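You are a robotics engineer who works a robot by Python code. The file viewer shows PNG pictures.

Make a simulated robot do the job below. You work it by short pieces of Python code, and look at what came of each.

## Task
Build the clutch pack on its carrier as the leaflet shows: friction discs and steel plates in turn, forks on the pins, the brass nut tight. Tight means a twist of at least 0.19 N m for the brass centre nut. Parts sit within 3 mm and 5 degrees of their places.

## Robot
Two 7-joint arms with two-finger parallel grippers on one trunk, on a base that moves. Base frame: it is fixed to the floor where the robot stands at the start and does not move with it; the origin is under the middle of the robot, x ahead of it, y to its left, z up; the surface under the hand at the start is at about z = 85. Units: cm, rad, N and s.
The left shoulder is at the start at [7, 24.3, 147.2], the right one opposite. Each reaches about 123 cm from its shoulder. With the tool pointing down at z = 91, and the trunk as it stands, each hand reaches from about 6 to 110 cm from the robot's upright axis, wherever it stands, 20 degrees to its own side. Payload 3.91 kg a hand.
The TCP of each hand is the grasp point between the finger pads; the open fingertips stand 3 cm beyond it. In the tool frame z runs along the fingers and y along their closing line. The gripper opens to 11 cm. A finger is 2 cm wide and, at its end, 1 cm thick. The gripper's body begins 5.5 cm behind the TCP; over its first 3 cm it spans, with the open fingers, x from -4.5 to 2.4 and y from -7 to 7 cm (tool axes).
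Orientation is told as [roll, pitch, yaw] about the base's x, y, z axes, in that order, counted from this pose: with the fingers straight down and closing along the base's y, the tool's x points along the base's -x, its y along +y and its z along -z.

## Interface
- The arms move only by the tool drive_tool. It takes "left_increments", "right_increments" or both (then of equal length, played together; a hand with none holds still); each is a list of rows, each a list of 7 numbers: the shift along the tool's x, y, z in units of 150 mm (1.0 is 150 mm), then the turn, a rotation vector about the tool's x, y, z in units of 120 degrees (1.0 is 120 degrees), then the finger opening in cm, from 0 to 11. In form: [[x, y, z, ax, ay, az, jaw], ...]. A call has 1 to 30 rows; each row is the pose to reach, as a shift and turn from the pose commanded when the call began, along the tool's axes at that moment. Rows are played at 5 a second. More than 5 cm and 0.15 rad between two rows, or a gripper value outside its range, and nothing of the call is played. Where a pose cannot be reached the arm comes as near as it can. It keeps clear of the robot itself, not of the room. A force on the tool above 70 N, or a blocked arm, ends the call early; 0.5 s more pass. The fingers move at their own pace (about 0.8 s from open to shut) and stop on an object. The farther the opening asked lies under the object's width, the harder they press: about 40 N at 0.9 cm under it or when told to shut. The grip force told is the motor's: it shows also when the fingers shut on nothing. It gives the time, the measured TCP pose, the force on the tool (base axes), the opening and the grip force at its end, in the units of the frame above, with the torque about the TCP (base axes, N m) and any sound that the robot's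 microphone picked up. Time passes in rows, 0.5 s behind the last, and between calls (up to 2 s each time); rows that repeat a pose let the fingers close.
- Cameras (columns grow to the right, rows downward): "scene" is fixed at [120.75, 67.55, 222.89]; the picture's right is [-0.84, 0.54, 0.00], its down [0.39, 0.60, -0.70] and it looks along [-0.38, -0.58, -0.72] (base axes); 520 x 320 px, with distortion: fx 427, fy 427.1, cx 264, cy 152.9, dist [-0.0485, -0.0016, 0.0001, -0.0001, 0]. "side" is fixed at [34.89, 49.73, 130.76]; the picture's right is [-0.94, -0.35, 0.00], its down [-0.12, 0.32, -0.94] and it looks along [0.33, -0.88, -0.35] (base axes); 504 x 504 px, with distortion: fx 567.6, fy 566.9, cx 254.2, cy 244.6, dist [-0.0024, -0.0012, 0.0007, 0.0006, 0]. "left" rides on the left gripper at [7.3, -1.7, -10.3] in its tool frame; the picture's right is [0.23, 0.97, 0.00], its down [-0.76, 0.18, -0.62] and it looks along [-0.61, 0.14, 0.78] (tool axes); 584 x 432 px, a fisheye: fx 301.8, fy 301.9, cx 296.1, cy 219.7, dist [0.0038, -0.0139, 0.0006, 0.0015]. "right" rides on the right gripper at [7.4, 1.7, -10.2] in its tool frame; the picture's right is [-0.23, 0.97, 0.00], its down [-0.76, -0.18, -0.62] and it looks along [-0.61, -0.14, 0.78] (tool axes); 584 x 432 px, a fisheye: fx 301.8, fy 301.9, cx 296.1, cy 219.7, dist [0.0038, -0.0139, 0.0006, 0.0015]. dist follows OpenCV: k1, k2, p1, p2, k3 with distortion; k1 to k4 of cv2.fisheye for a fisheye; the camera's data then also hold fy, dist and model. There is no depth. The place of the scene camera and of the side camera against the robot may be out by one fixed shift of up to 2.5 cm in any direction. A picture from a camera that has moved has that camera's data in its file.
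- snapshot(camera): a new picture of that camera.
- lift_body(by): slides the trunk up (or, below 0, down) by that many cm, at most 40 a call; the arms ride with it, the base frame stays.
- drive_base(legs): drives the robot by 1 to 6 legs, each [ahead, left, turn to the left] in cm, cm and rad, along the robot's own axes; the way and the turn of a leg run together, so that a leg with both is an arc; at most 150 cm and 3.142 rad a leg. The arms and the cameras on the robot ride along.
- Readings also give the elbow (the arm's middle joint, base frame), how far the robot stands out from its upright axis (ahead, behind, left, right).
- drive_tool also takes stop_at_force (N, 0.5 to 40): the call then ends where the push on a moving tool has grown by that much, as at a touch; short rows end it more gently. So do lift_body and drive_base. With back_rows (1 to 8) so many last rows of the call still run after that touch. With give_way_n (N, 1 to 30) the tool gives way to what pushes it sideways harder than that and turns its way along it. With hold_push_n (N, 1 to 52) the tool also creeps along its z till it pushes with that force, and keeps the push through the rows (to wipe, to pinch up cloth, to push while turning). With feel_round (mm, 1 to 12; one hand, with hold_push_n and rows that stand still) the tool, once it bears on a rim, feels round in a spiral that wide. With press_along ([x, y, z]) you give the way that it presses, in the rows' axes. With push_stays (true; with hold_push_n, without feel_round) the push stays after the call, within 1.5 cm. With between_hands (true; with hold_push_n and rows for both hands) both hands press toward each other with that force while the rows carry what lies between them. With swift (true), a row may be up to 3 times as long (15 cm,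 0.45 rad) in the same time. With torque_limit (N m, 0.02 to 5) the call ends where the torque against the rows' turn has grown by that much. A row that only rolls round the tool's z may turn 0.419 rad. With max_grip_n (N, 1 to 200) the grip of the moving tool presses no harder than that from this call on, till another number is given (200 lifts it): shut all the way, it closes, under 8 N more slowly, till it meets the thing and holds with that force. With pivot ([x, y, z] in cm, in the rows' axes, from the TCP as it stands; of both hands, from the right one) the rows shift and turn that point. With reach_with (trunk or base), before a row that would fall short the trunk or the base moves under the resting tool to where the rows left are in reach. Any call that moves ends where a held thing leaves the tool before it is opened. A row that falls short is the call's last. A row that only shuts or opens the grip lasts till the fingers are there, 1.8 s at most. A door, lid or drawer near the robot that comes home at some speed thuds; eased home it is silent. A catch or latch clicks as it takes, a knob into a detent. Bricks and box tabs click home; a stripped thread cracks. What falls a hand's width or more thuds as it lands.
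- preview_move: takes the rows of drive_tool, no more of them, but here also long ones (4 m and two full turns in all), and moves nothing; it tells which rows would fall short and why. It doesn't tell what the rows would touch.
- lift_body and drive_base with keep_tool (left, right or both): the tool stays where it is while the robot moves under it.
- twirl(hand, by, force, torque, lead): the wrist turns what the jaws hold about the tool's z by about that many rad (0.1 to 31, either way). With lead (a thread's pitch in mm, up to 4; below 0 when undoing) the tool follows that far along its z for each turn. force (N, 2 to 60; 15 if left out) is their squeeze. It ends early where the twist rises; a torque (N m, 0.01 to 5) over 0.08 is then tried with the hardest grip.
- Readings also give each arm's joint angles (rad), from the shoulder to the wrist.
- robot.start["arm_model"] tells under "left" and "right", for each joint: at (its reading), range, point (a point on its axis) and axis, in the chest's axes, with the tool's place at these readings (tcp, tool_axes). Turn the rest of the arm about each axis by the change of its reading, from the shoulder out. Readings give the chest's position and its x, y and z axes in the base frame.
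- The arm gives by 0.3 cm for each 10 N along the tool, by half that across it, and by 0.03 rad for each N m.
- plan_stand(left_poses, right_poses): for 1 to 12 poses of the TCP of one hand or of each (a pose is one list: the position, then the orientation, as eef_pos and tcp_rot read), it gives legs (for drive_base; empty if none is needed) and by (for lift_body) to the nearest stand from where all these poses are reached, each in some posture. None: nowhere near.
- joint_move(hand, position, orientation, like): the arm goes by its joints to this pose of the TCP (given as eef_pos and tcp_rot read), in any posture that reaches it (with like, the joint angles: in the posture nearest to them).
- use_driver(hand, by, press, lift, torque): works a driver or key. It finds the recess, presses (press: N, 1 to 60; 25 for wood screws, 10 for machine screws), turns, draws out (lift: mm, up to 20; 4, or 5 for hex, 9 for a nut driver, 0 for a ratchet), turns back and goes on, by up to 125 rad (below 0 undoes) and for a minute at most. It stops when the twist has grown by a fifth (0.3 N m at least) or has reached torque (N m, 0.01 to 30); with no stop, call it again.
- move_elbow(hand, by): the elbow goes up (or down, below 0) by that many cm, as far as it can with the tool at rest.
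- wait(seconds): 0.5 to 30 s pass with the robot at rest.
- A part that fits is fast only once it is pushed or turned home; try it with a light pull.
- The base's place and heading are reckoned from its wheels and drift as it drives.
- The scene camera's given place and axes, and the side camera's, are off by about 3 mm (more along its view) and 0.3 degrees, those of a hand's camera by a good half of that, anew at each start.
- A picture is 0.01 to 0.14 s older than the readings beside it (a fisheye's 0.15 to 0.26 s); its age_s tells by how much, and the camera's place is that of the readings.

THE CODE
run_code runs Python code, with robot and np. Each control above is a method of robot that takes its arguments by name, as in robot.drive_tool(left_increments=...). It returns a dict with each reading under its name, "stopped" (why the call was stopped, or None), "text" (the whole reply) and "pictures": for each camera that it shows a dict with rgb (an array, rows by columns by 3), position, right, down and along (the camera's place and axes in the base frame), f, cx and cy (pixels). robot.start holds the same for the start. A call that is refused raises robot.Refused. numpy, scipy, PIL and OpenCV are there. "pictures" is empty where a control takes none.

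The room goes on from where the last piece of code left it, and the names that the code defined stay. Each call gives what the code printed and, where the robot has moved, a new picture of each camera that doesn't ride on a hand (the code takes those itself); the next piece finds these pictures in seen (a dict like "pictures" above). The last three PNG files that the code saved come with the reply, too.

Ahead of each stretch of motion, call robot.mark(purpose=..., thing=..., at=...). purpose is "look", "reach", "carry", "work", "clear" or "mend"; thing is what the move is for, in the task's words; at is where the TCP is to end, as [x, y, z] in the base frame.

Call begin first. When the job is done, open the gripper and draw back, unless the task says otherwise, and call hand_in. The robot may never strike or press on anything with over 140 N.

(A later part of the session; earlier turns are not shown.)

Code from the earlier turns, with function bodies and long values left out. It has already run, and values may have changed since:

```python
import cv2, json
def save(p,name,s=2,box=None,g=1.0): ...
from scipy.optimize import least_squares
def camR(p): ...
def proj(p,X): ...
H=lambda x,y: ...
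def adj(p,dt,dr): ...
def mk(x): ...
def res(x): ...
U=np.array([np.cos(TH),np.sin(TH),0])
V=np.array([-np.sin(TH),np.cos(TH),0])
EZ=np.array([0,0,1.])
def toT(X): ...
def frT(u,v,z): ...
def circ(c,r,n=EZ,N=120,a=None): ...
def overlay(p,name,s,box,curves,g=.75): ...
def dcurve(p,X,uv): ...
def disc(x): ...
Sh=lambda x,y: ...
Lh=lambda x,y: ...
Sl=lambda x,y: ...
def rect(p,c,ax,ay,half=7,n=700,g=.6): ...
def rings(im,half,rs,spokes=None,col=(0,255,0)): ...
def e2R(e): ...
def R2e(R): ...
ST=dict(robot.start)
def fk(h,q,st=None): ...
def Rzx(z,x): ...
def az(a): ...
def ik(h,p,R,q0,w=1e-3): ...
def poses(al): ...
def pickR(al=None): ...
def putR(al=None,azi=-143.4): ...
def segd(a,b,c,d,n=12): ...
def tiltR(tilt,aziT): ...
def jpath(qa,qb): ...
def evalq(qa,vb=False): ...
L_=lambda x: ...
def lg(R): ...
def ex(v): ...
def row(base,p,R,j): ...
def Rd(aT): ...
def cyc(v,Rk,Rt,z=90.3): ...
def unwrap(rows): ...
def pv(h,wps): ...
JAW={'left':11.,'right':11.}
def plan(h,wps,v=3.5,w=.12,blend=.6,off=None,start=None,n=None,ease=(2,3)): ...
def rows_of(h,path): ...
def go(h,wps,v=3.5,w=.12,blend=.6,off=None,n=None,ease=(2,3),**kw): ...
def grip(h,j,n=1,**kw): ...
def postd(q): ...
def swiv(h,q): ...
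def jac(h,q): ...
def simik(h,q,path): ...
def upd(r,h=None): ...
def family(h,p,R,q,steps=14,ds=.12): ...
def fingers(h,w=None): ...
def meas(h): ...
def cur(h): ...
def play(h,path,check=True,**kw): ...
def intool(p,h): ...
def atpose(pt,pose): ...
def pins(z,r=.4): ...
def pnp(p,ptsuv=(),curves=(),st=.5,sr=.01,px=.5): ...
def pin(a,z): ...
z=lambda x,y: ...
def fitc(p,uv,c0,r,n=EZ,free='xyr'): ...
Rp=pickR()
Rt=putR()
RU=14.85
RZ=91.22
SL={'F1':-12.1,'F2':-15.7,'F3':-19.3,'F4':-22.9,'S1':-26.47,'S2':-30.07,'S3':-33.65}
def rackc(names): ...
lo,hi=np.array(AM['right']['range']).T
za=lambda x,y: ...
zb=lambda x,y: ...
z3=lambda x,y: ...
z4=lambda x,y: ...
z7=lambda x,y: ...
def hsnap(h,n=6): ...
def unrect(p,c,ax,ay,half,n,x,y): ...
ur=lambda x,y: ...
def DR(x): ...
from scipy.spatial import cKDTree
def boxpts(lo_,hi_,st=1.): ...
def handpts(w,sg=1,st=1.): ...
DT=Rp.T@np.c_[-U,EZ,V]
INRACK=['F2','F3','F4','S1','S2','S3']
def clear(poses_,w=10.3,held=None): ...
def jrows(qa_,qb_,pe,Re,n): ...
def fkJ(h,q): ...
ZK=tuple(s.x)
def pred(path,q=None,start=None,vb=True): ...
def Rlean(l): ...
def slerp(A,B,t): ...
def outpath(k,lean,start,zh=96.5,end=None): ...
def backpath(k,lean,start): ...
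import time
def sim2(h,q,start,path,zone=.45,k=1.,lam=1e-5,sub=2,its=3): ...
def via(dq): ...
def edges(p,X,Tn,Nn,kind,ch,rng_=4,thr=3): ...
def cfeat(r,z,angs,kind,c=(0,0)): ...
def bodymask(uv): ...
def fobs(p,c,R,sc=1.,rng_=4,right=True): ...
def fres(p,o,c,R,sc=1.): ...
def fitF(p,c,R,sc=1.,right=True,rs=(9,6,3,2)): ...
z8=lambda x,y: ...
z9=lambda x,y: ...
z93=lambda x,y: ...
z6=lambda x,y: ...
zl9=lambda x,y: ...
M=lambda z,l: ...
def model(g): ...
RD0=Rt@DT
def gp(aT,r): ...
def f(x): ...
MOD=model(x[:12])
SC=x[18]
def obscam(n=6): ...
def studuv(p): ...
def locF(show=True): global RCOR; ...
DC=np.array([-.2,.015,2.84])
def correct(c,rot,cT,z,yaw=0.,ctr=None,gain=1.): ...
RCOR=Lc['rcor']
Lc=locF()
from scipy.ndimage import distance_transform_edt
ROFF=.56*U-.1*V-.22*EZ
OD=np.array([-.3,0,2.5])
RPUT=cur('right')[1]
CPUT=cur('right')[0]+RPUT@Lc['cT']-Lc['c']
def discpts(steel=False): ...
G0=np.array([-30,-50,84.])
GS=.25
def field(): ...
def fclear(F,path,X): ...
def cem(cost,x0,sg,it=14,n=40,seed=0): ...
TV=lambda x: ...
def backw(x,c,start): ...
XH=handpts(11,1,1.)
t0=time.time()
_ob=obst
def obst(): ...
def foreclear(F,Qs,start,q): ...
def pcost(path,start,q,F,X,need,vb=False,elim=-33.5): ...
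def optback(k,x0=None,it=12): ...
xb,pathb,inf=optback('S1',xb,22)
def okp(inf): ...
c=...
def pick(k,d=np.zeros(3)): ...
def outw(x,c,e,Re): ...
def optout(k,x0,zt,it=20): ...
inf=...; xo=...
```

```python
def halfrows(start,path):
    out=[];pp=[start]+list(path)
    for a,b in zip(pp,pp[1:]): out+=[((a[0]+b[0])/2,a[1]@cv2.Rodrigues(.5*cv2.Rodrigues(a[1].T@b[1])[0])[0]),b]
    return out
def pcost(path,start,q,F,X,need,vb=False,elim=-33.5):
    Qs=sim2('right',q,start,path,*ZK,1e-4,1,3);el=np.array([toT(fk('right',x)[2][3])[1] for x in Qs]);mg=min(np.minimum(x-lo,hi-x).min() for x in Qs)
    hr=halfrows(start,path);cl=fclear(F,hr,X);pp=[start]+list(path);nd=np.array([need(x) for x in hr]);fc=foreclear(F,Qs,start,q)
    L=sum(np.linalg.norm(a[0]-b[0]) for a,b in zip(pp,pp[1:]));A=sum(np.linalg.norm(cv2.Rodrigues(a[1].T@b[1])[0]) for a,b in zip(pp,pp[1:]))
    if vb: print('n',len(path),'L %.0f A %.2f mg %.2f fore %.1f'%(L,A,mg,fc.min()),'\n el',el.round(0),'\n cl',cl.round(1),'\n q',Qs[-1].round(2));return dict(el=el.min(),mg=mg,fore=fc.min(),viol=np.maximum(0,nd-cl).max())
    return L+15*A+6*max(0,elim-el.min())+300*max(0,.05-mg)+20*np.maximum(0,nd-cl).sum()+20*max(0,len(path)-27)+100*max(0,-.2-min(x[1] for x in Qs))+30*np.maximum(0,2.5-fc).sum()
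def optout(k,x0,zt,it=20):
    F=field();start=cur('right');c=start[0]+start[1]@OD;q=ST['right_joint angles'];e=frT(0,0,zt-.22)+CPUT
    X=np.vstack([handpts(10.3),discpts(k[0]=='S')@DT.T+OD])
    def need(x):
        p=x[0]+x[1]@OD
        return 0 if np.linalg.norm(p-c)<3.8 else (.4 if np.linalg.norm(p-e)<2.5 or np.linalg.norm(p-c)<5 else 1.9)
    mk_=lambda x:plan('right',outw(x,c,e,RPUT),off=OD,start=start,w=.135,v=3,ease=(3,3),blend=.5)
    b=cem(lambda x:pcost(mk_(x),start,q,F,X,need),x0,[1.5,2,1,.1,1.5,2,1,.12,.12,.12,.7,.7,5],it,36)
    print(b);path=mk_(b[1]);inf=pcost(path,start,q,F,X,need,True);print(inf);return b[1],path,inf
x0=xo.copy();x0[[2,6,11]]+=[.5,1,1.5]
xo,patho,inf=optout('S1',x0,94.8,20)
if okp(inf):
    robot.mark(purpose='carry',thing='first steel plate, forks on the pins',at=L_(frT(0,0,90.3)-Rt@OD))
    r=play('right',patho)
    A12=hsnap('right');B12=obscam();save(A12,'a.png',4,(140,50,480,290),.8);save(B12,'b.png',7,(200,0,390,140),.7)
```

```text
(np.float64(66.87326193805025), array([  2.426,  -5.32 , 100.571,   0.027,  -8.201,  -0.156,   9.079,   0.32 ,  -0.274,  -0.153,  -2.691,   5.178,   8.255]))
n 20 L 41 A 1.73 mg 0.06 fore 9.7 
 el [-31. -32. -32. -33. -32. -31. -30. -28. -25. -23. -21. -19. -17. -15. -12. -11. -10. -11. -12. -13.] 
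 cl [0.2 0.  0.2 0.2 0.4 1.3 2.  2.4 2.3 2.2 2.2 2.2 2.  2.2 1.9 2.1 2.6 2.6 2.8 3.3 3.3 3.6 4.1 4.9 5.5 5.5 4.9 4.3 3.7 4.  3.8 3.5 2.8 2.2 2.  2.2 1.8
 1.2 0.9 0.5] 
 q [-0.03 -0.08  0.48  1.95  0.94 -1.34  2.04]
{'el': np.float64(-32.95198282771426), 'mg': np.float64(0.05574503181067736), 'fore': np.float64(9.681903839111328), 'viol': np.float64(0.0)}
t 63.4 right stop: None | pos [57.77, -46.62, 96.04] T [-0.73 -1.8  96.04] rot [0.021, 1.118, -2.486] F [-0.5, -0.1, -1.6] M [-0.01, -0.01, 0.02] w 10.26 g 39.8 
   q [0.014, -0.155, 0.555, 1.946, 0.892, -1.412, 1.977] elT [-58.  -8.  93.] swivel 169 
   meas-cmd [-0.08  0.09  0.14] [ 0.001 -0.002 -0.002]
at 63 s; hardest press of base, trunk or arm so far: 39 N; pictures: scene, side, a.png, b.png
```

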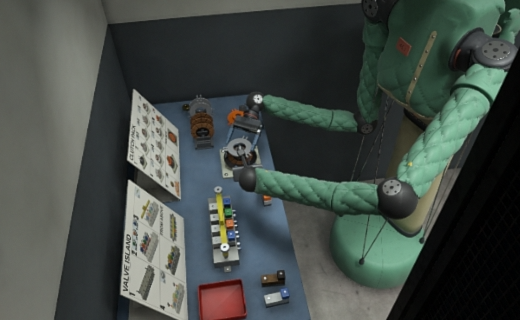

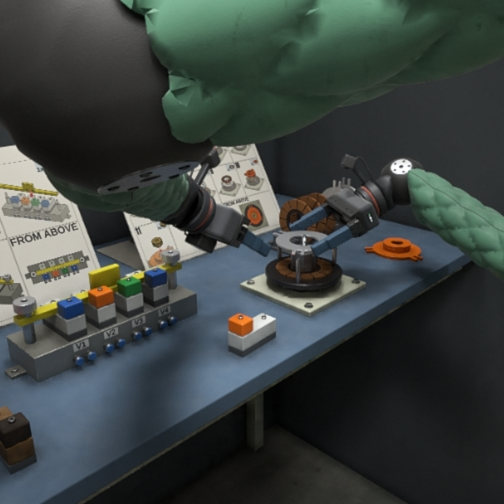

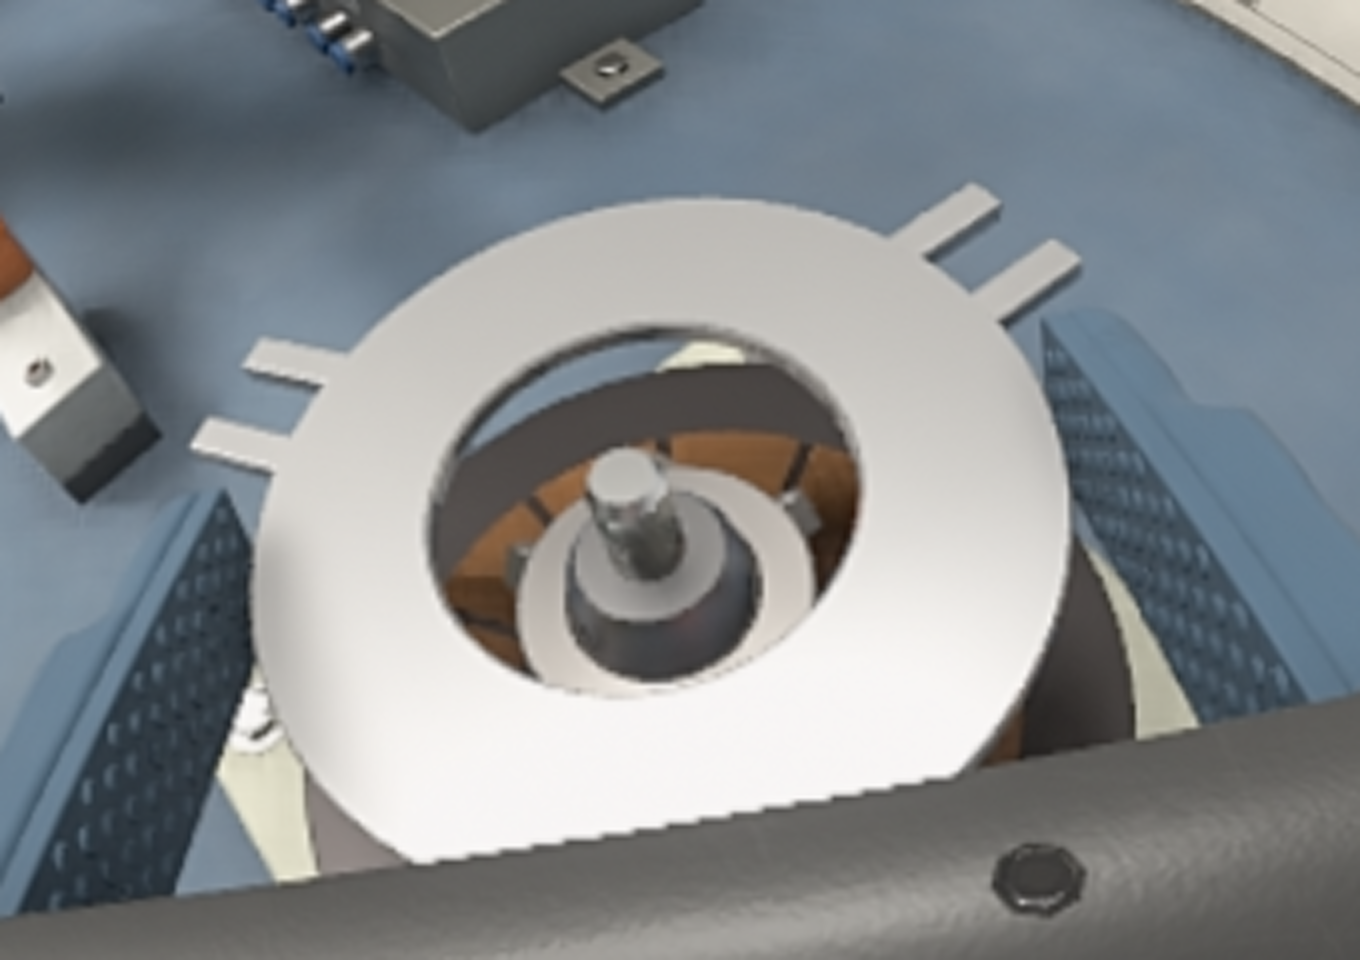

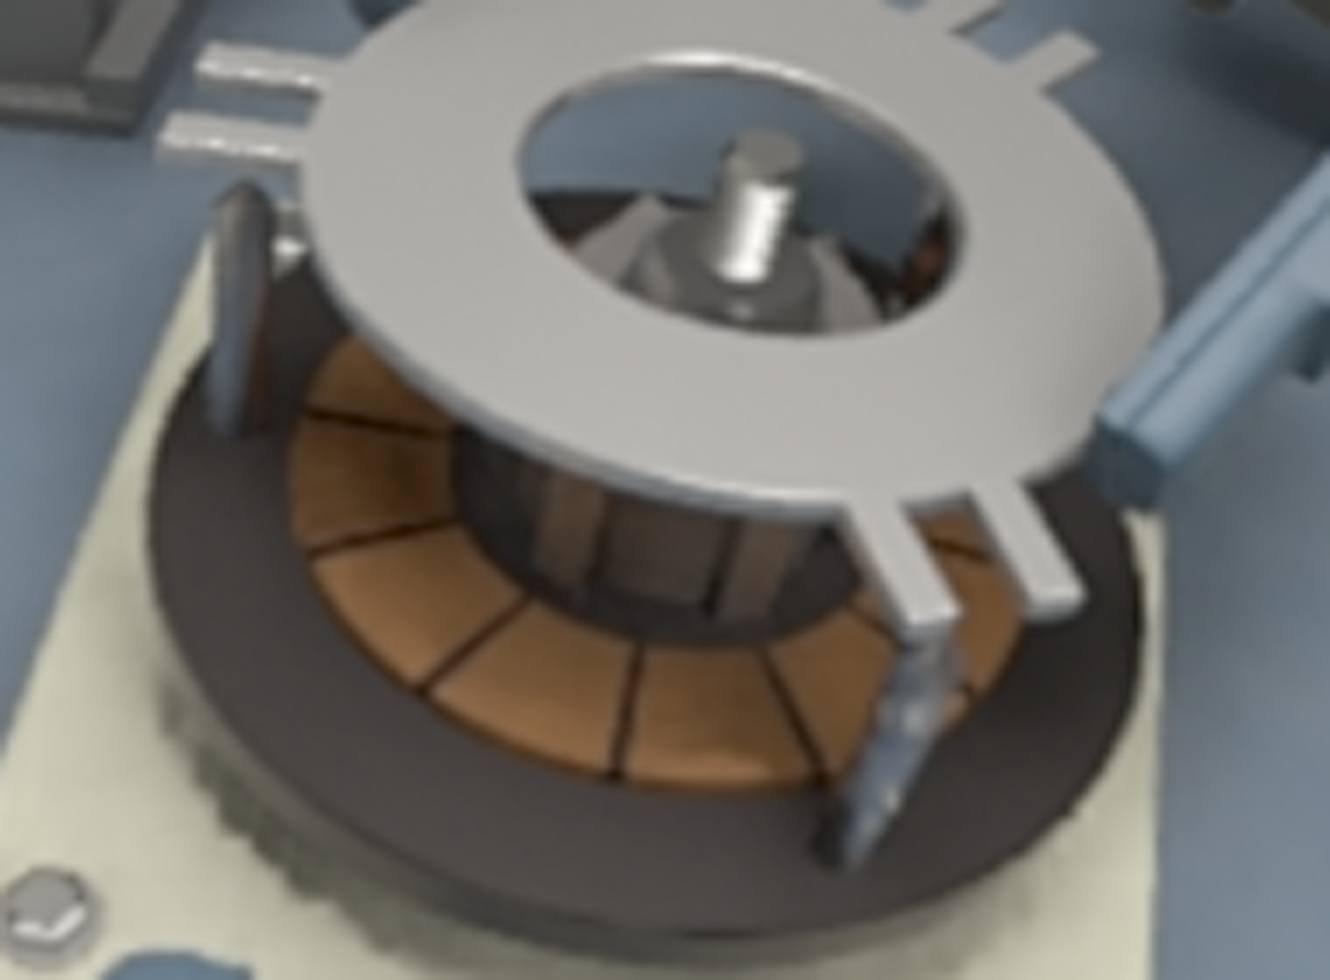

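```python
SP=np.array([2.8,.52,1.03,6.9,.4])
def SF(sp,ro=5.2):
    ri,g,o,L,t=sp;an=[a+b for a in (90,210,330) for b in range(18,103,6)]
    f_=cfeat(ri,0,range(0,360,10),0);f_[:,6:9]*=-1;out=[cfeat(ro,0,an,0),f_]
    for a in np.radians([90,210,330]):
        e=np.array([np.cos(a),np.sin(a),0]);tt=np.array([-np.sin(a),np.cos(a),0])
        for s_ in (1,-1):
            for r_ in (5.6,5.9,6.2,6.5):
                out+=[np.r_[e*r_+tt*s_*g,e,-s_*tt,0][None],np.r_[e*r_+tt*s_*o,e,s_*tt,0][None]]
            out.append(np.r_[e*L+tt*s_*(g+o)/2,tt,e,0][None])
    return np.vstack(out)
def sobs(p,c,R,rg,right,sp=None,ch=(1,.3,-.3)):
    F_=SF(SP if sp is None else sp);X=F_[:,:3]@R.T+c;Nn=F_[:,6:9]@R.T
    uv,n,ok=edges(p,X,F_[:,3:6]@R.T,Nn,-1,ch,rg,2)
    ok&=((p['position']-X)*Nn).sum(1)<0
    if right: ok&=bodymask(uv)
    return np.where(ok)[0],uv[ok],n[ok]
def sres(p,o,c,R,sp=None): return ((proj(p,SF(SP if sp is None else sp)[o[0],:3]@R.T+c)-o[1])*o[2]).sum(1)
def fitS(p,c,R,right=True,rs=(6,4,3,2)):
    for rg in rs:
        o=sobs(p,c,R,rg,right)
        s=least_squares(lambda x:np.r_[sres(p,o,c+x[:3],ex(x[3:])@R),x[:3],x[3:]*20],np.zeros(6),loss='cauchy',f_scale=rg/6);c=c+s.x[:3];R=ex(s.x[3:])@R
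    print('fitS n',len(o[0]),'med',np.median(np.abs(s.fun)).round(2));return c,R,o
def locS(shape=False,A=None,B=None):
    global SP
    A=A or hsnap('right');B=B or obscam();Ac=adj(A,RCOR[:3],RCOR[3:])
    cT,RT_,oR=fitS(A['tool'],OD+.2*DT[:,2],DT)
    Rw=camR(Ac)@camR(A['tool']).T;c0=Rw@(cT-A['tool']['position'])+Ac['position'];R0_=Rw@RT_
    cL,RL,oL=fitS(B,c0,R0_,False,(5,3,2,2));su,sr,se=studuv(Ac)
    def f(x):
        q=adj(A,x[6:9],x[9:12]);R=ex(x[3:6])@RD0;sp=x[12:] if shape else SP
        return np.r_[sres(B,oL,x[:3],R,sp)/.5,sres(q,oR,x[:3],R,sp)/.5,(proj(q,MOD['st'])-su)/.3,(x[9:12]-RCOR[3:])/.005,(x[12:]-SP)/.2]
    s=least_squares(f,np.r_[cL,lg(RL@RD0.T),RCOR,SP],loss='soft_l1',x_scale='jac');x=s.x
    if shape: SP=x[12:].copy();print('shape',SP)
    print('in tool',cT,np.degrees(lg(DT.T@RT_)),'| pred',toT(c0),'left',toT(cL),'stud r %.2f e %.2f'%(sr,se),'shift',B['shift'].ravel())
    print('PLATE top',toT(x[:3]),'rot',np.degrees([x[3:6]@U,x[3:6]@V,x[5]]),'rcor',x[6:12])
    Ac=adj(A,x[6:9],x[9:12]);R=ex(x[3:6])@RD0
    cv=[X[None] for X in SF(SP)[:,:3]@R.T+x[:3]]+[(MOD['hub'],(255,0,255)),(circ(MOD['st'],.42),(255,0,255))]
    overlay(Ac,'a.png',5,(180,80,420,280),cv,.8);overlay(B,'b.png',7,(200,0,390,140),cv,.7)
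    return dict(c=x[:3],rot=x[3:6],cT=cT,RT=RT_,A=Ac,B=B,rcor=x[6:12])
Lc=locS(True,A12,B12);Lc=locS(True,A12,B12)
```

```text
fitS n 64 med 0.1
fitS n 51 med 0.09
shape [2.73  0.497 1.04  6.827 0.4  ]
in tool [-0.099  0.026  2.489] [ 0.656 -0.225  0.3  ] | pred [ 0.038  0.095 94.752] left [ 0.096 -0.139 95.001] stud r 0.39 e 0.13 shift [ 0.416  0.033  0.265 -0.017]
PLATE top [ 0.123  0.043 95.11 ] rot [-0.194  0.034  0.164] rcor [-0.173  0.12   0.374  0.004  0.006  0.001]
fitS n 65 med 0.13
fitS n 50 med 0.09
shape [2.727 0.496 1.041 6.825 0.4  ]
in tool [-0.132  0.022  2.452] [-0.11  -0.107  0.204] | pred [ 0.011  0.056 94.738] left [ 0.116  0.094 95.146] stud r 0.39 e 0.13 shift [ 0.416  0.033  0.265 -0.017]
PLATE top [ 0.12   0.042 95.107] rot [-0.205  0.048  0.165] rcor [-0.163  0.132  0.378  0.003  0.007  0.001]
at 63 s; hardest press of base, trunk or arm so far: 39 N; pictures: a.png, b.png
```

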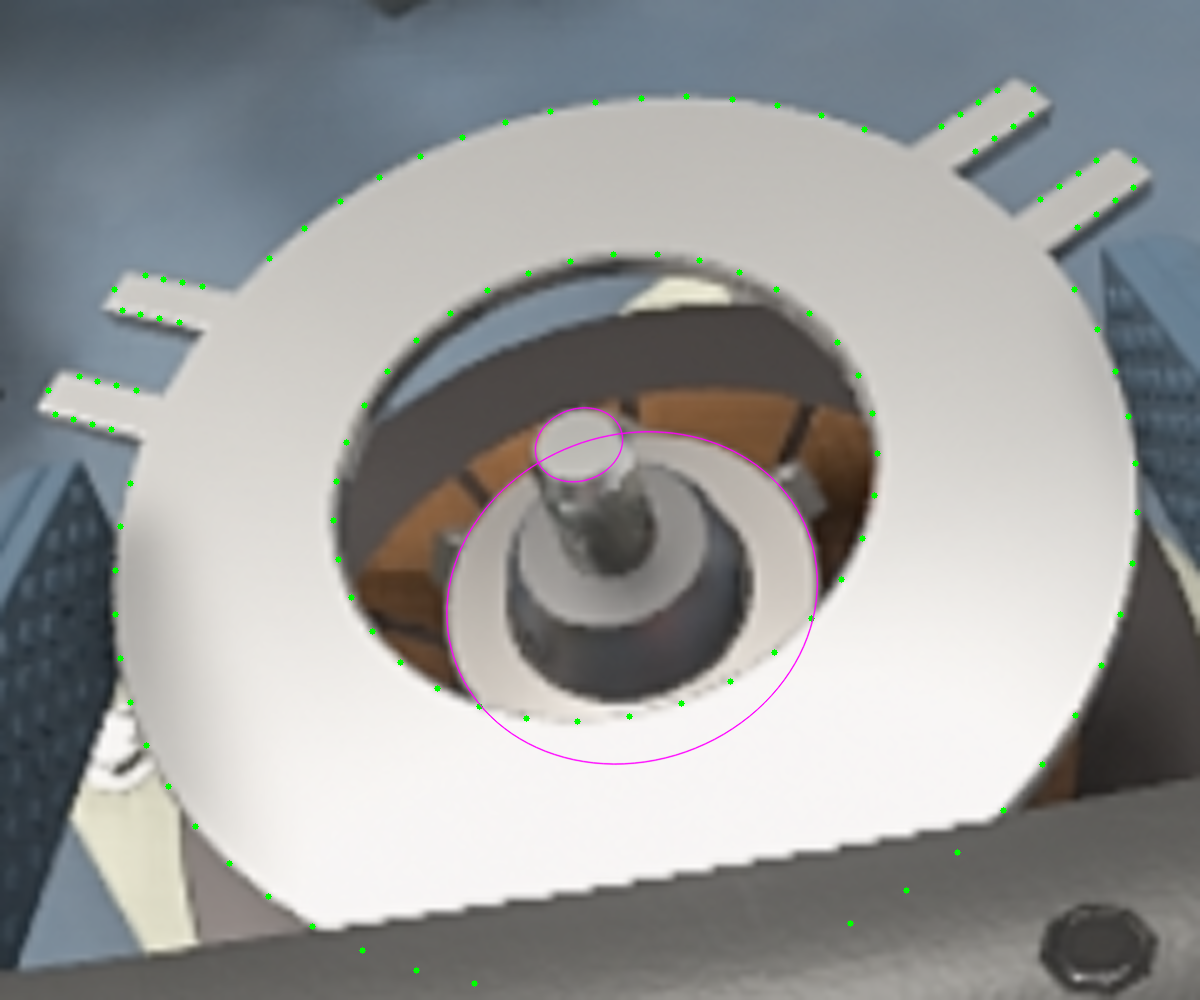

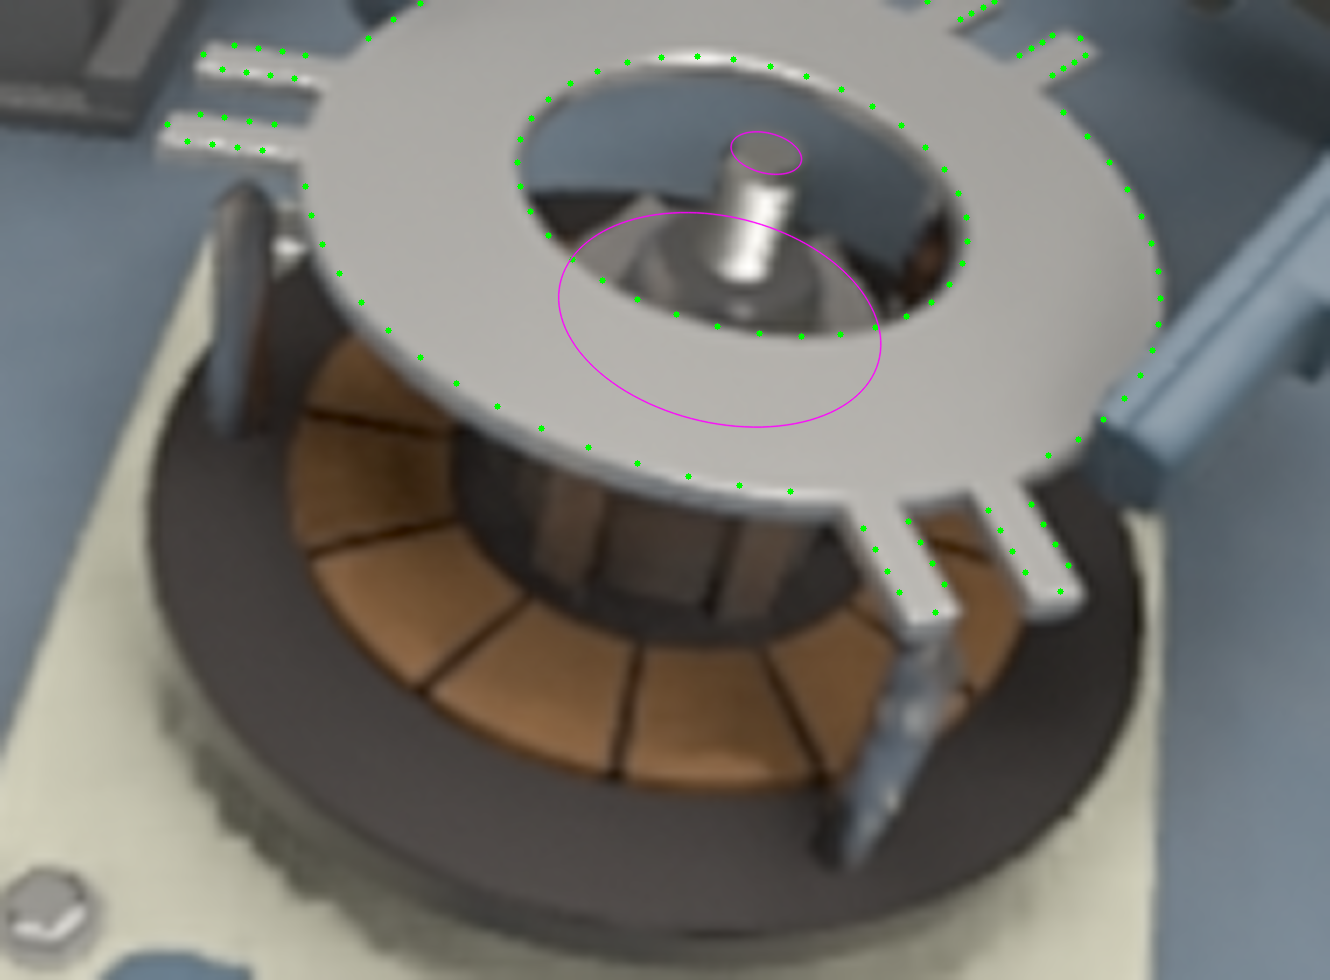

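```python
RCOR=Lc['rcor']
tg=correct(Lc['c'],Lc['rot'],Lc['cT'],94.2,.06,ctr=frT(0,0,0),gain=.5)
r=go('right',[tg,(tg[0]-3.45*EZ,tg[1])],off=Lc['cT'],v=.48,ease=(1,2),blend=0,stop_at_force=4)
Lc=locS()
```

```text
t 65.9 right stop: None | pos [57.53, -46.67, 91.69] T [-0.93 -1.94 91.69] rot [0.021, 1.115, -2.486] F [0.2, 0.0, -1.7] M [0.01, 0.02, 0.02] w 10.26 g 40.4 
   q [-0.002, -0.159, 0.559, 1.874, 0.911, -1.363, 1.906] elT [-59.  -8.  94.] swivel 169 
   meas-cmd [-0.14 -0.04  0.11] [-0.003  0.002 -0.001]
fitS n 65 med 0.16
fitS n 64 med 0.1
in tool [-0.099  0.024  2.428] [ 0.105 -0.156  0.209] | pred [-0.038 -0.018 90.815] left [-0.047  0.125 90.72 ] stud r 0.41 e 0.18 shift [0.221 0.247 0.123 0.196]
PLATE top [-0.061  0.019 90.616] rot [-0.261 -0.085  0.135] rcor [-0.234  0.218  0.166  0.     0.003 -0.   ]
at 66 s; hardest press of base, trunk or arm so far: 39 N; pictures: scene, side, a.png, b.png
```

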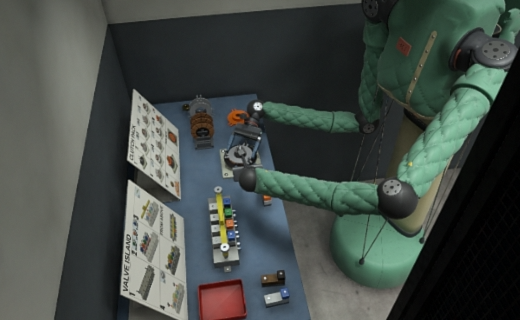

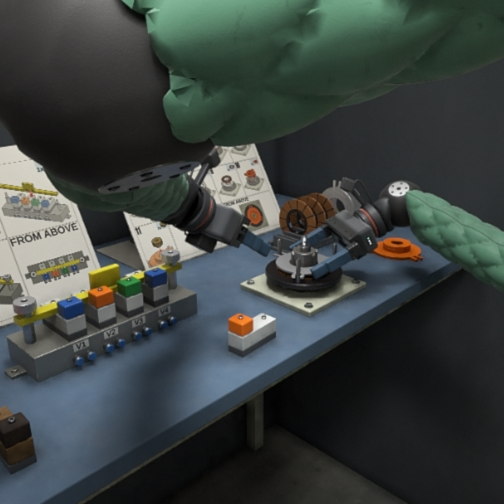

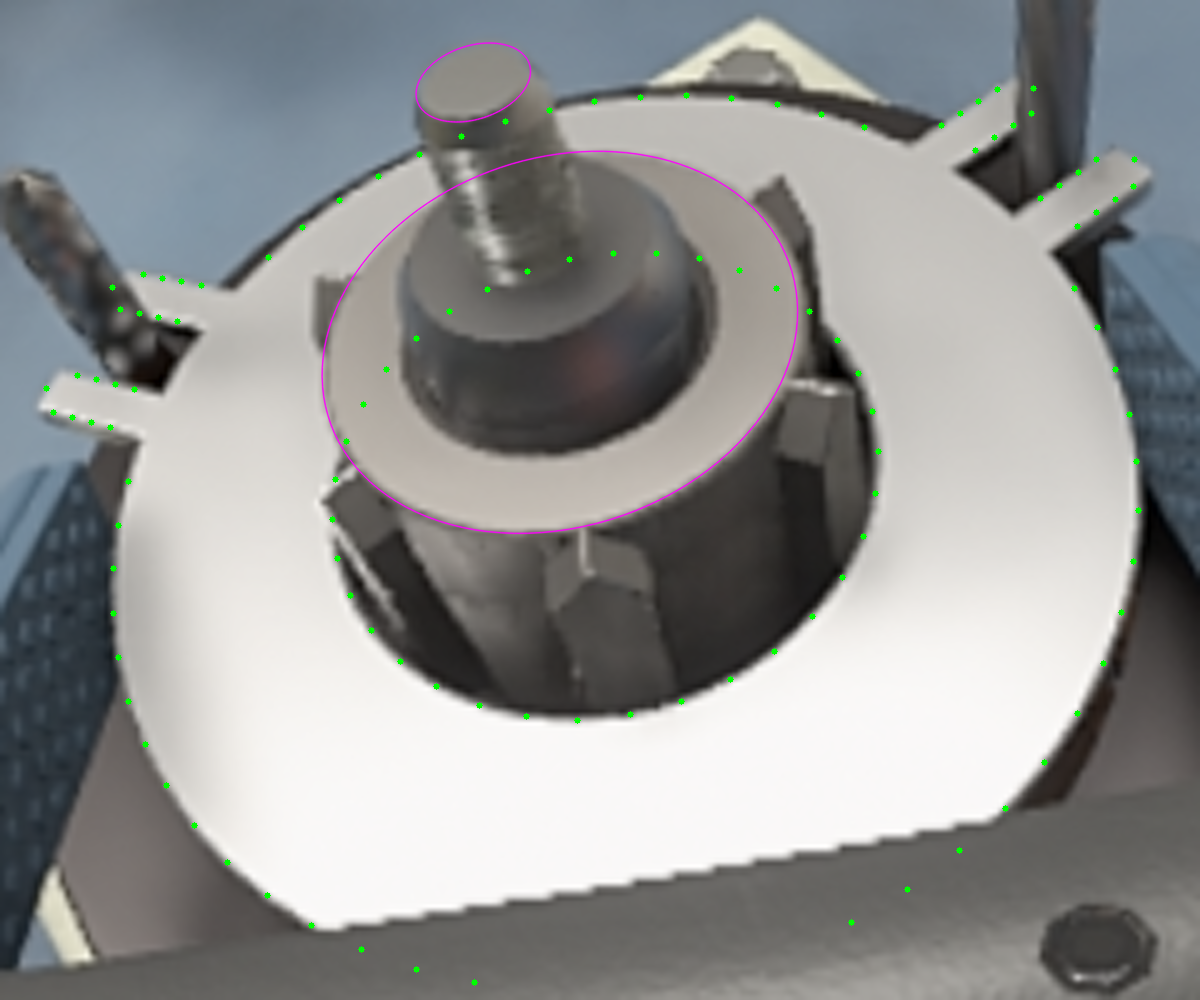

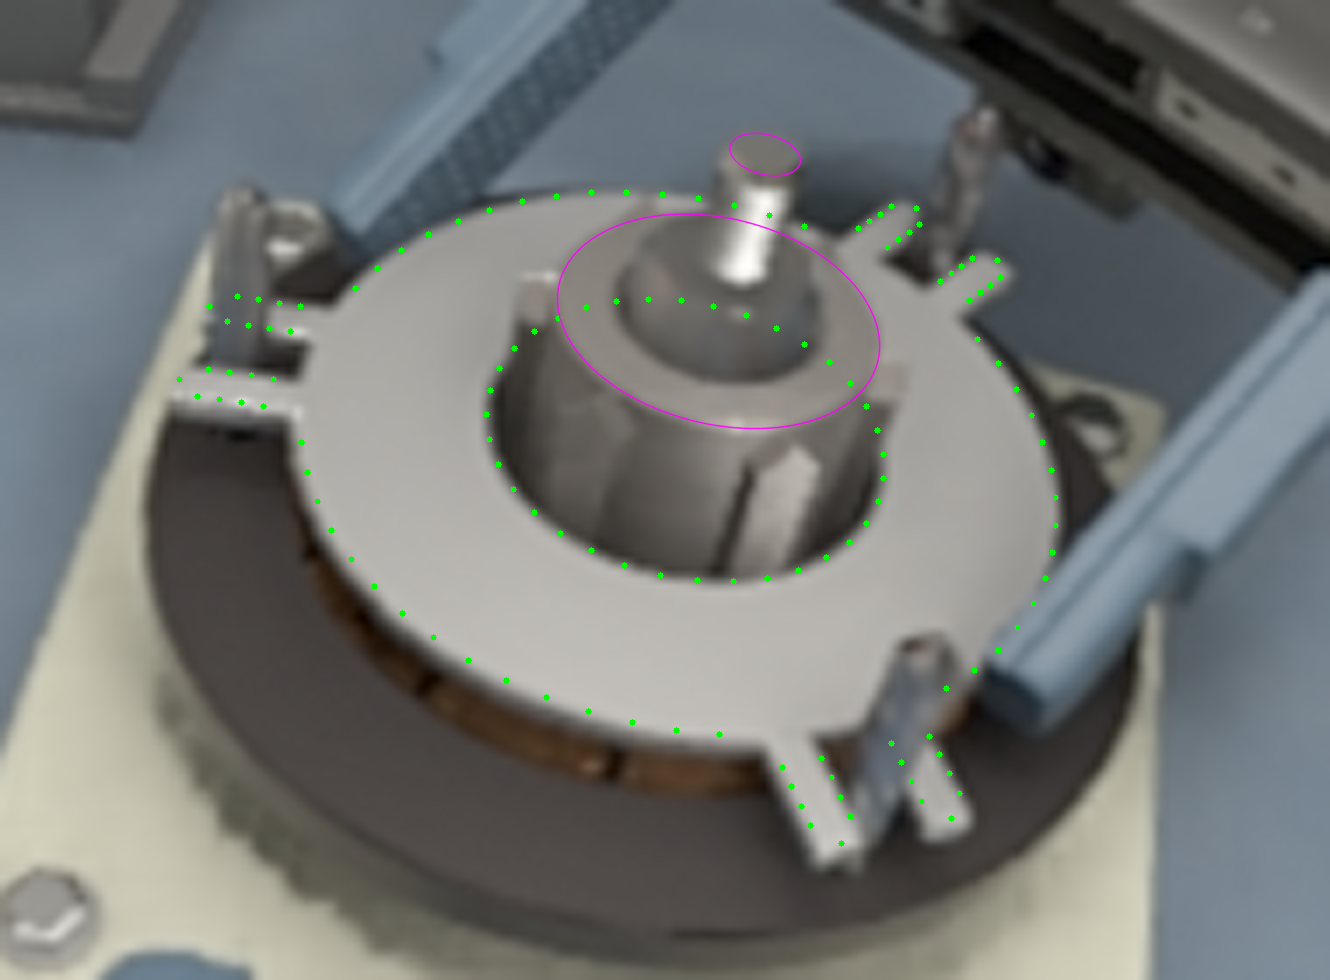

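```python
def setput(Lc):
    global CPUT,RCOR,RPUT
    RCOR=Lc['rcor'];RPUT=cur('right')[1];CPUT=cur('right')[0]+RPUT@Lc['cT']-Lc['c'];print('put offset',CPUT@U,CPUT@V,CPUT[2])
setput(Lc)
_ob2=obst
def obst():
    o=_ob2();o['carrier']=cKDTree(np.vstack([o['carrier'].data]+[circ(frT(0,0,95.7),.5,N=8),circ(frT(0,0,93.9),1.1,N=12)]+[c_[::15] for c_ in pins(93.1)+pins(92)+pins(91)])+CPUT);return o
def optback(k,x0s,it=14):
    F=field();c=frT(RU,SL[k],RZ)+ROFF;start=cur('right');q=ST['right_joint angles'];s0=start[0]
    need=lambda x:.4 if (np.linalg.norm(x[0]-s0)<3.5 or np.linalg.norm(x[0]+x[1]@OD-c)<4.7) else 1.6
    mk_=lambda x:plan('right',backw(x,c,start),off=OD,start=start,w=.135,ease=(2,3))
    cf=lambda x:pcost(mk_(x),start,q,F,XH,need);sg=np.array([1.5,2,1,.1,1.5,3,1,.15,.15,.15,.7,.7,5])
    b=min([cem(cf,x0,sg,it,36) for x0 in x0s],key=lambda t:t[0]);b=cem(cf,b[1],sg*.6,it,36,1)
    print(b);path=mk_(b[1]);inf=pcost(path,start,q,F,XH,need,True);print(inf);return b[1],path,inf
XDIR=[2,-3,98,.15,-6,2,8,.3,-.4,-.1,-1,5,8]
NAMES={'F1':'first friction disc','F2':'second friction disc','F3':'third friction disc','F4':'fourth friction disc','S1':'first steel plate','S2':'second steel plate','S3':'third steel plate'}
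def release_and_reach(prev,k,x0s):
    global xb
    JAW['right']=11.
    xb,pathb,inf=optback(k,x0s)
    if not okp(inf): return False
    t=robot.preview_move(right_increments=rows_of('right',pathb))['text']
    if 'every row' not in t: print(t);return False
    robot.mark(purpose='clear',thing=NAMES[prev],at=L_(pathb[2][0]))
    grip('right',11)
    robot.mark(purpose='reach',thing=NAMES[k],at=L_(frT(RU,SL[k],RZ)+ROFF-Rp@OD))
    r=play('right',pathb)
    A=hsnap('right');B=obscam();c=frT(RU,SL[k],RZ)+ROFF
    overlay(A,'a.png',4,(140,10,480,290),[circ(c+.23*V,5.2,V)]);save(B,'b.png',7,(200,0,390,140),.7)
    if k[0]=='F':
        cF,RF,_=fitF(A,c+.25*V,np.c_[-U,EZ,V],SC);d=cF-c-.25*V;print('next disc off',np.array([d@U,d@V,d[2]]),np.degrees(lg(RF@np.c_[-U,EZ,V].T)))
    return A,B
xS=xb.copy()
out=release_and_reach('S1','F2',[xS,XDIR])
if out: cL,RL,_=fitS(out[1],frT(0,0,90),RD0,False,(4,3,2,2));print(toT(cL),np.degrees(lg(RL@RD0.T)))
```

```text
put offset 0.3305631865653302 -0.09773898662189767 -0.155384959137308
(np.float64(58.64396429640261), array([ 3.637, -7.796, 96.684,  0.02 , -5.337,  3.427,  4.76 ,  0.71 , -0.973, -0.048, -1.462,  3.741, 23.083]))
n 23 L 25 A 2.25 mg 0.05 fore 9.2 
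 el [-10. -12. -14. -16. -17. -18. -18. -18. -18. -18. -18. -17. -17. -17. -18. -18. -18. -18. -18. -17. -16. -15. -14.] 
 cl [1.  1.5 2.4 2.2 1.8 1.6 1.9 2.2 2.2 2.2 2.  2.2 2.3 2.9 3.1 3.3 3.1 3.2 3.2 3.3 3.1 3.2 3.1 3.2 2.9 2.8 2.5 2.5 2.2 2.1 1.9 1.8 1.7 1.6 1.5 1.2 1.2
 1.1 1.1 1.  1.  0.8 0.9 0.8 0.8 0.8] 
 q [ 0.41  0.15  0.22  1.49 -0.43 -1.96  1.56]
{'el': np.float64(-18.274671629343203), 'mg': np.float64(0.05083560074920812), 'fore': np.float64(9.152130126953125), 'viol': np.float64(0.0)}
t 66.7 right stop: None | pos [57.54, -46.66, 91.74] T [-0.92 -1.92 91.74] rot [0.02, 1.115, -2.488] F [-0.7, -0.9, -0.6] M [0.01, 0.04, -0.01] w 11.02 g 0.0 
   q [-0.002, -0.159, 0.559, 1.876, 0.909, -1.363, 1.908] elT [-59.  -8.  94.] swivel 169 
   extra {'left_mean force': [0.25, 0.0, -0.22], 'right_mean force': [0.12, -0.3, -0.98]}
t 71.5 right stop: None | pos [67.74, -64.66, 96.08] T [ 15.59 -14.39  96.08] rot [0.004, -0.447, -1.979] F [0.4, -0.1, 0.9] M [-0.01, 0.01, -0.01] w 11.02 g 0.0 
   q [0.41, 0.148, 0.229, 1.506, -0.433, -1.955, 1.548] elT [-33. -14. 100.] swivel -177 
   meas-cmd [ 0.18  0.04 -0.04] [ 0.005 -0.006  0.002]
fitF n 93 med 0.13
next disc off [-0.065 -0.085 -0.051] [0.59  1.42  0.044]
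fitS n 62 med 0.1
[-0.053  0.152 90.002] [ 0.105  0.091 -0.067]
at 72 s; hardest press of base, trunk or arm so far: 39 N; pictures: scene, side, a.png, b.png
```

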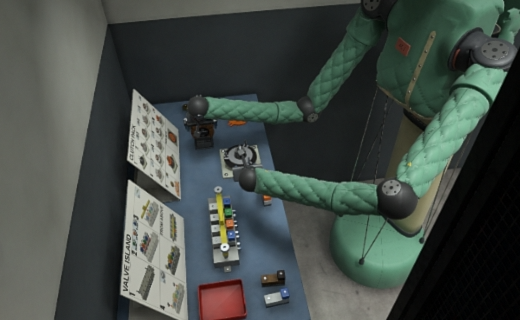

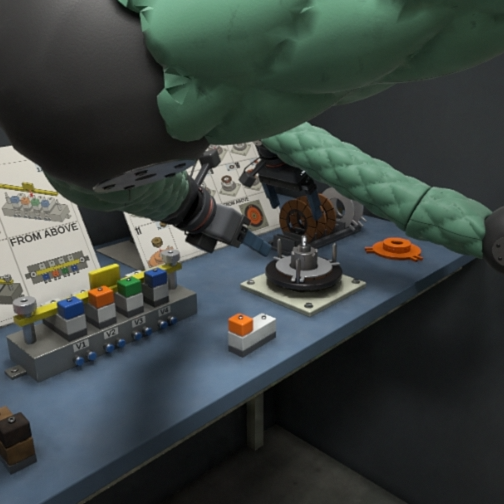

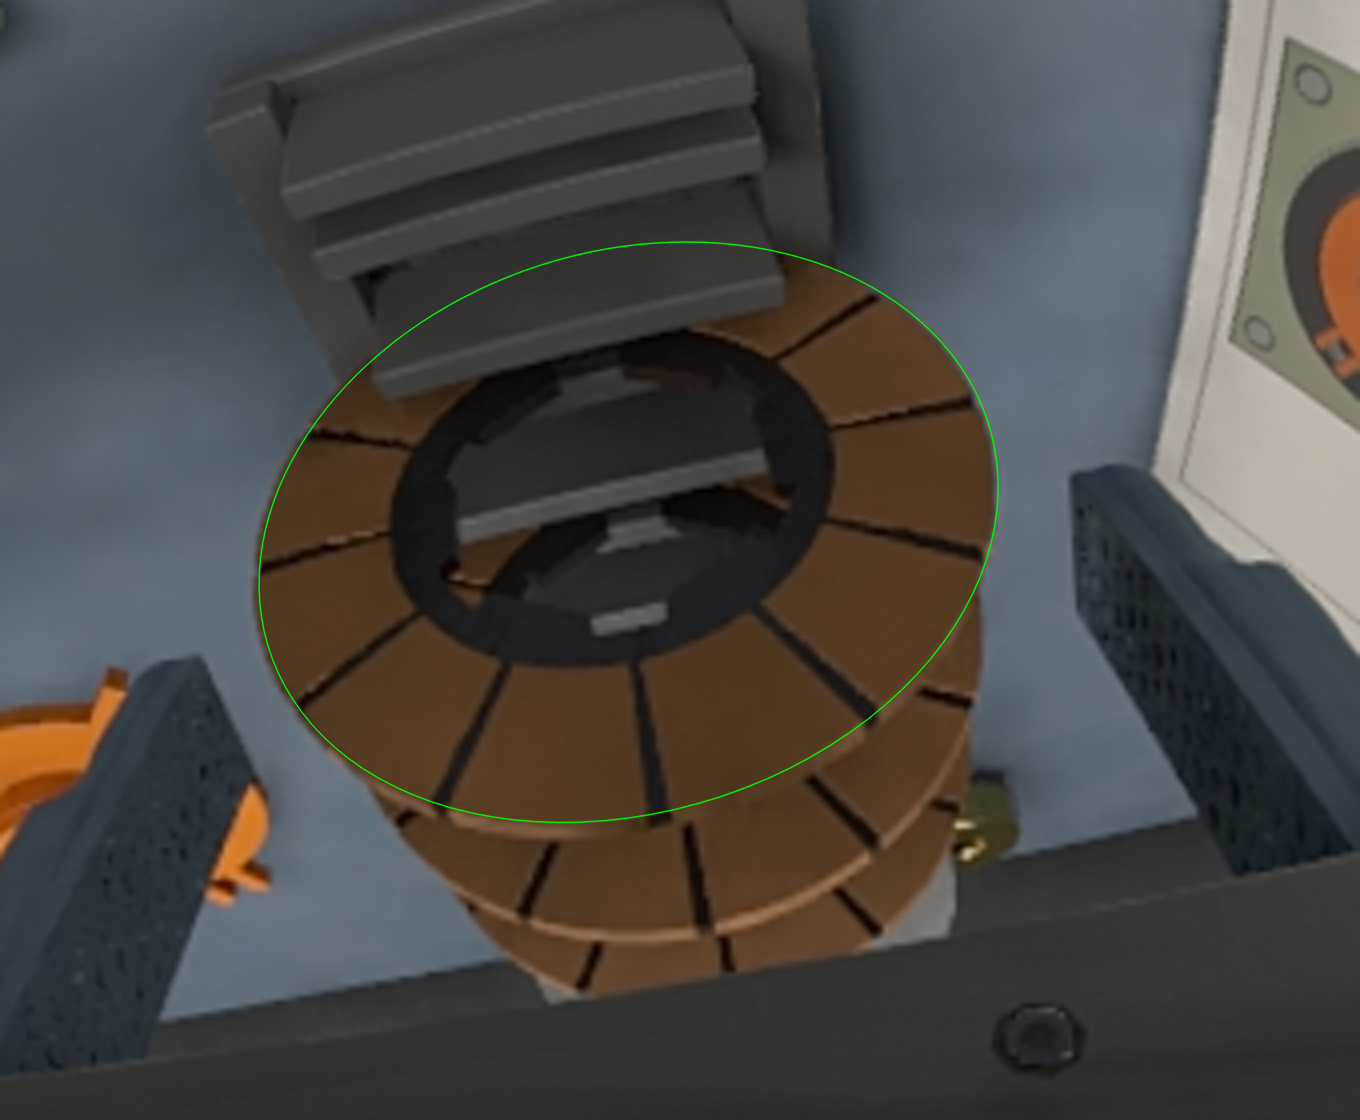

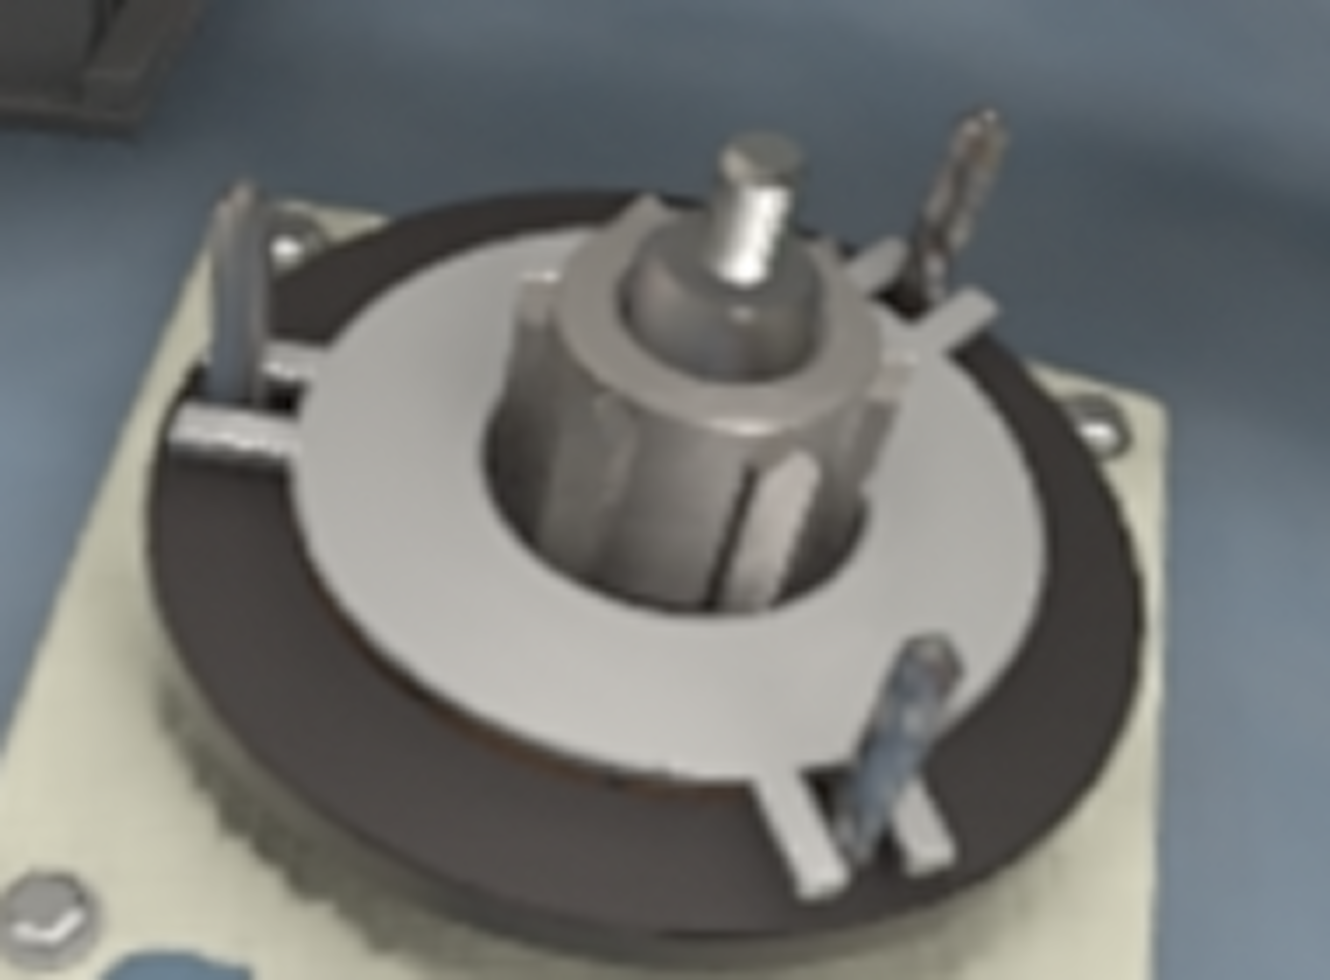

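```python
def pick_and_carry(k,d,x0,zt):
    global xo,Lc,DC
    if not pick(k,d): return False
    INRACK.remove(k)
    xo,patho,inf=optout(k,x0,zt,24)
    if not okp(inf): return False
    robot.mark(purpose='carry',thing=NAMES[k]+(' onto the hub' if k[0]=='F' else ', forks on the pins'),at=L_(frT(0,0,ZREL[k]-.22)+CPUT-Rt@OD))
    r=play('right',patho)
    DC=OD+.26*DT[:,2]
    Lc=locF() if k[0]=='F' else locS()
    return True
ZREL={'F2':91.1,'S2':91.55,'F3':92.0,'S3':92.45,'F4':92.7}
xoS=xo.copy()
pick_and_carry('F2',TV([-.06,-.08,-.05]),[2.4,-4,99.5,.05,-7,1.5,8.5,.35,-.3,-.15,-2.5,5,8],94.1)
```

```text
elbow v [-13. -12. -11. -10. -10.] margin 0.07 q2min 0.06 end [ 0.42  0.06  0.33  1.47 -0.55 -1.87  1.49]
t 73.3 right stop: None | pos [67.53, -64.65, 93.02] T [ 15.39 -14.47  93.02] rot [0.002, -0.456, -1.979] F [0.6, 0.1, -0.6] M [-0.04, -0.03, 0.01] w 11.02 g 0.1 
   q [0.393, 0.148, 0.222, 1.464, -0.426, -1.908, 1.578] elT [-34. -14.  99.] swivel -177 
   meas-cmd [ 0.04  0.05 -0.05] [-0.003 -0.001  0.001]
t 73.8 right stop: None | pos [67.54, -64.56, 92.98] T [ 15.36 -14.38  92.98] rot [0.0, -0.454, -1.977] F [-0.3, -0.9, 0.5] M [-0.01, 0.0, 0.02] w 10.2 g 39.9 
   q [0.393, 0.148, 0.223, 1.464, -0.426, -1.908, 1.578] elT [-34. -14.  99.] swivel -177 
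   extra {'left_mean force': [-0.2, 0.2, -0.16], 'right_mean force': [0.26, 0.23, -0.32]}
(np.float64(55.40268992550416), array([  2.123,  -2.452, 100.278,   0.003,  -6.639,   5.329,   5.871,   0.507,  -0.518,  -0.127,  -1.676,   4.57 ,   5.233]))
n 21 L 29 A 1.79 mg 0.08 fore 7.8 
 el [-13. -13. -12. -10.  -8.  -6.  -5.  -4.  -4.  -4.  -4.  -4.  -4.  -4.  -4.  -4.  -4.  -5.  -6.  -7.  -9.] 
 cl [0.  0.  0.  0.2 0.2 1.  1.5 2.  2.  2.3 2.5 2.6 3.  3.3 3.6 4.3 4.9 5.  4.7 4.3 3.8 3.5 3.6 3.  2.7 2.7 2.3 2.2 2.3 2.5 3.  3.5 3.7 3.8 2.8 2.2 2.
 2.1 1.6 1.2 0.8 0.6] 
 q [-0.   -0.14  0.54  1.94  0.91 -1.39  1.97]
{'el': np.float64(-13.480099573449504), 'mg': np.float64(0.08408697386881614), 'fore': np.float64(7.812349319458008), 'viol': np.float64(0.0)}
t 78.4 right stop: None | pos [57.61, -46.67, 95.22] T [-0.85 -1.91 95.22] rot [0.011, 1.115, -2.493] F [0.2, -0.5, -1.3] M [0.01, 0.01, 0.0] w 10.2 g 40.3 
   q [0.009, -0.154, 0.555, 1.932, 0.895, -1.403, 1.967] elT [-58.  -8.  94.] swivel 170 
   meas-cmd [-0.11  0.02  0.13] [0.002 0.004 0.002]
fitF n 114 med 0.09
fitF n 110 med 0.09
in tool [-0.013  0.018  2.25 ] [ 0.012 -0.116 -0.004] | pred [-0.072 -0.087 94.284] left [-0.09  -0.133 94.273] stud r 0.40 e 0.15 shift [0.389 0.031 0.255 0.004]
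DISC top [-0.083 -0.098 94.304] rot [-0.001  0.028 -0.085] rcor [-0.236  0.161  0.165  0.005  0.004 -0.   ]
at 78 s; hardest press of base, trunk or arm so far: 39 N; pictures: scene, side, a.png, b.png
```

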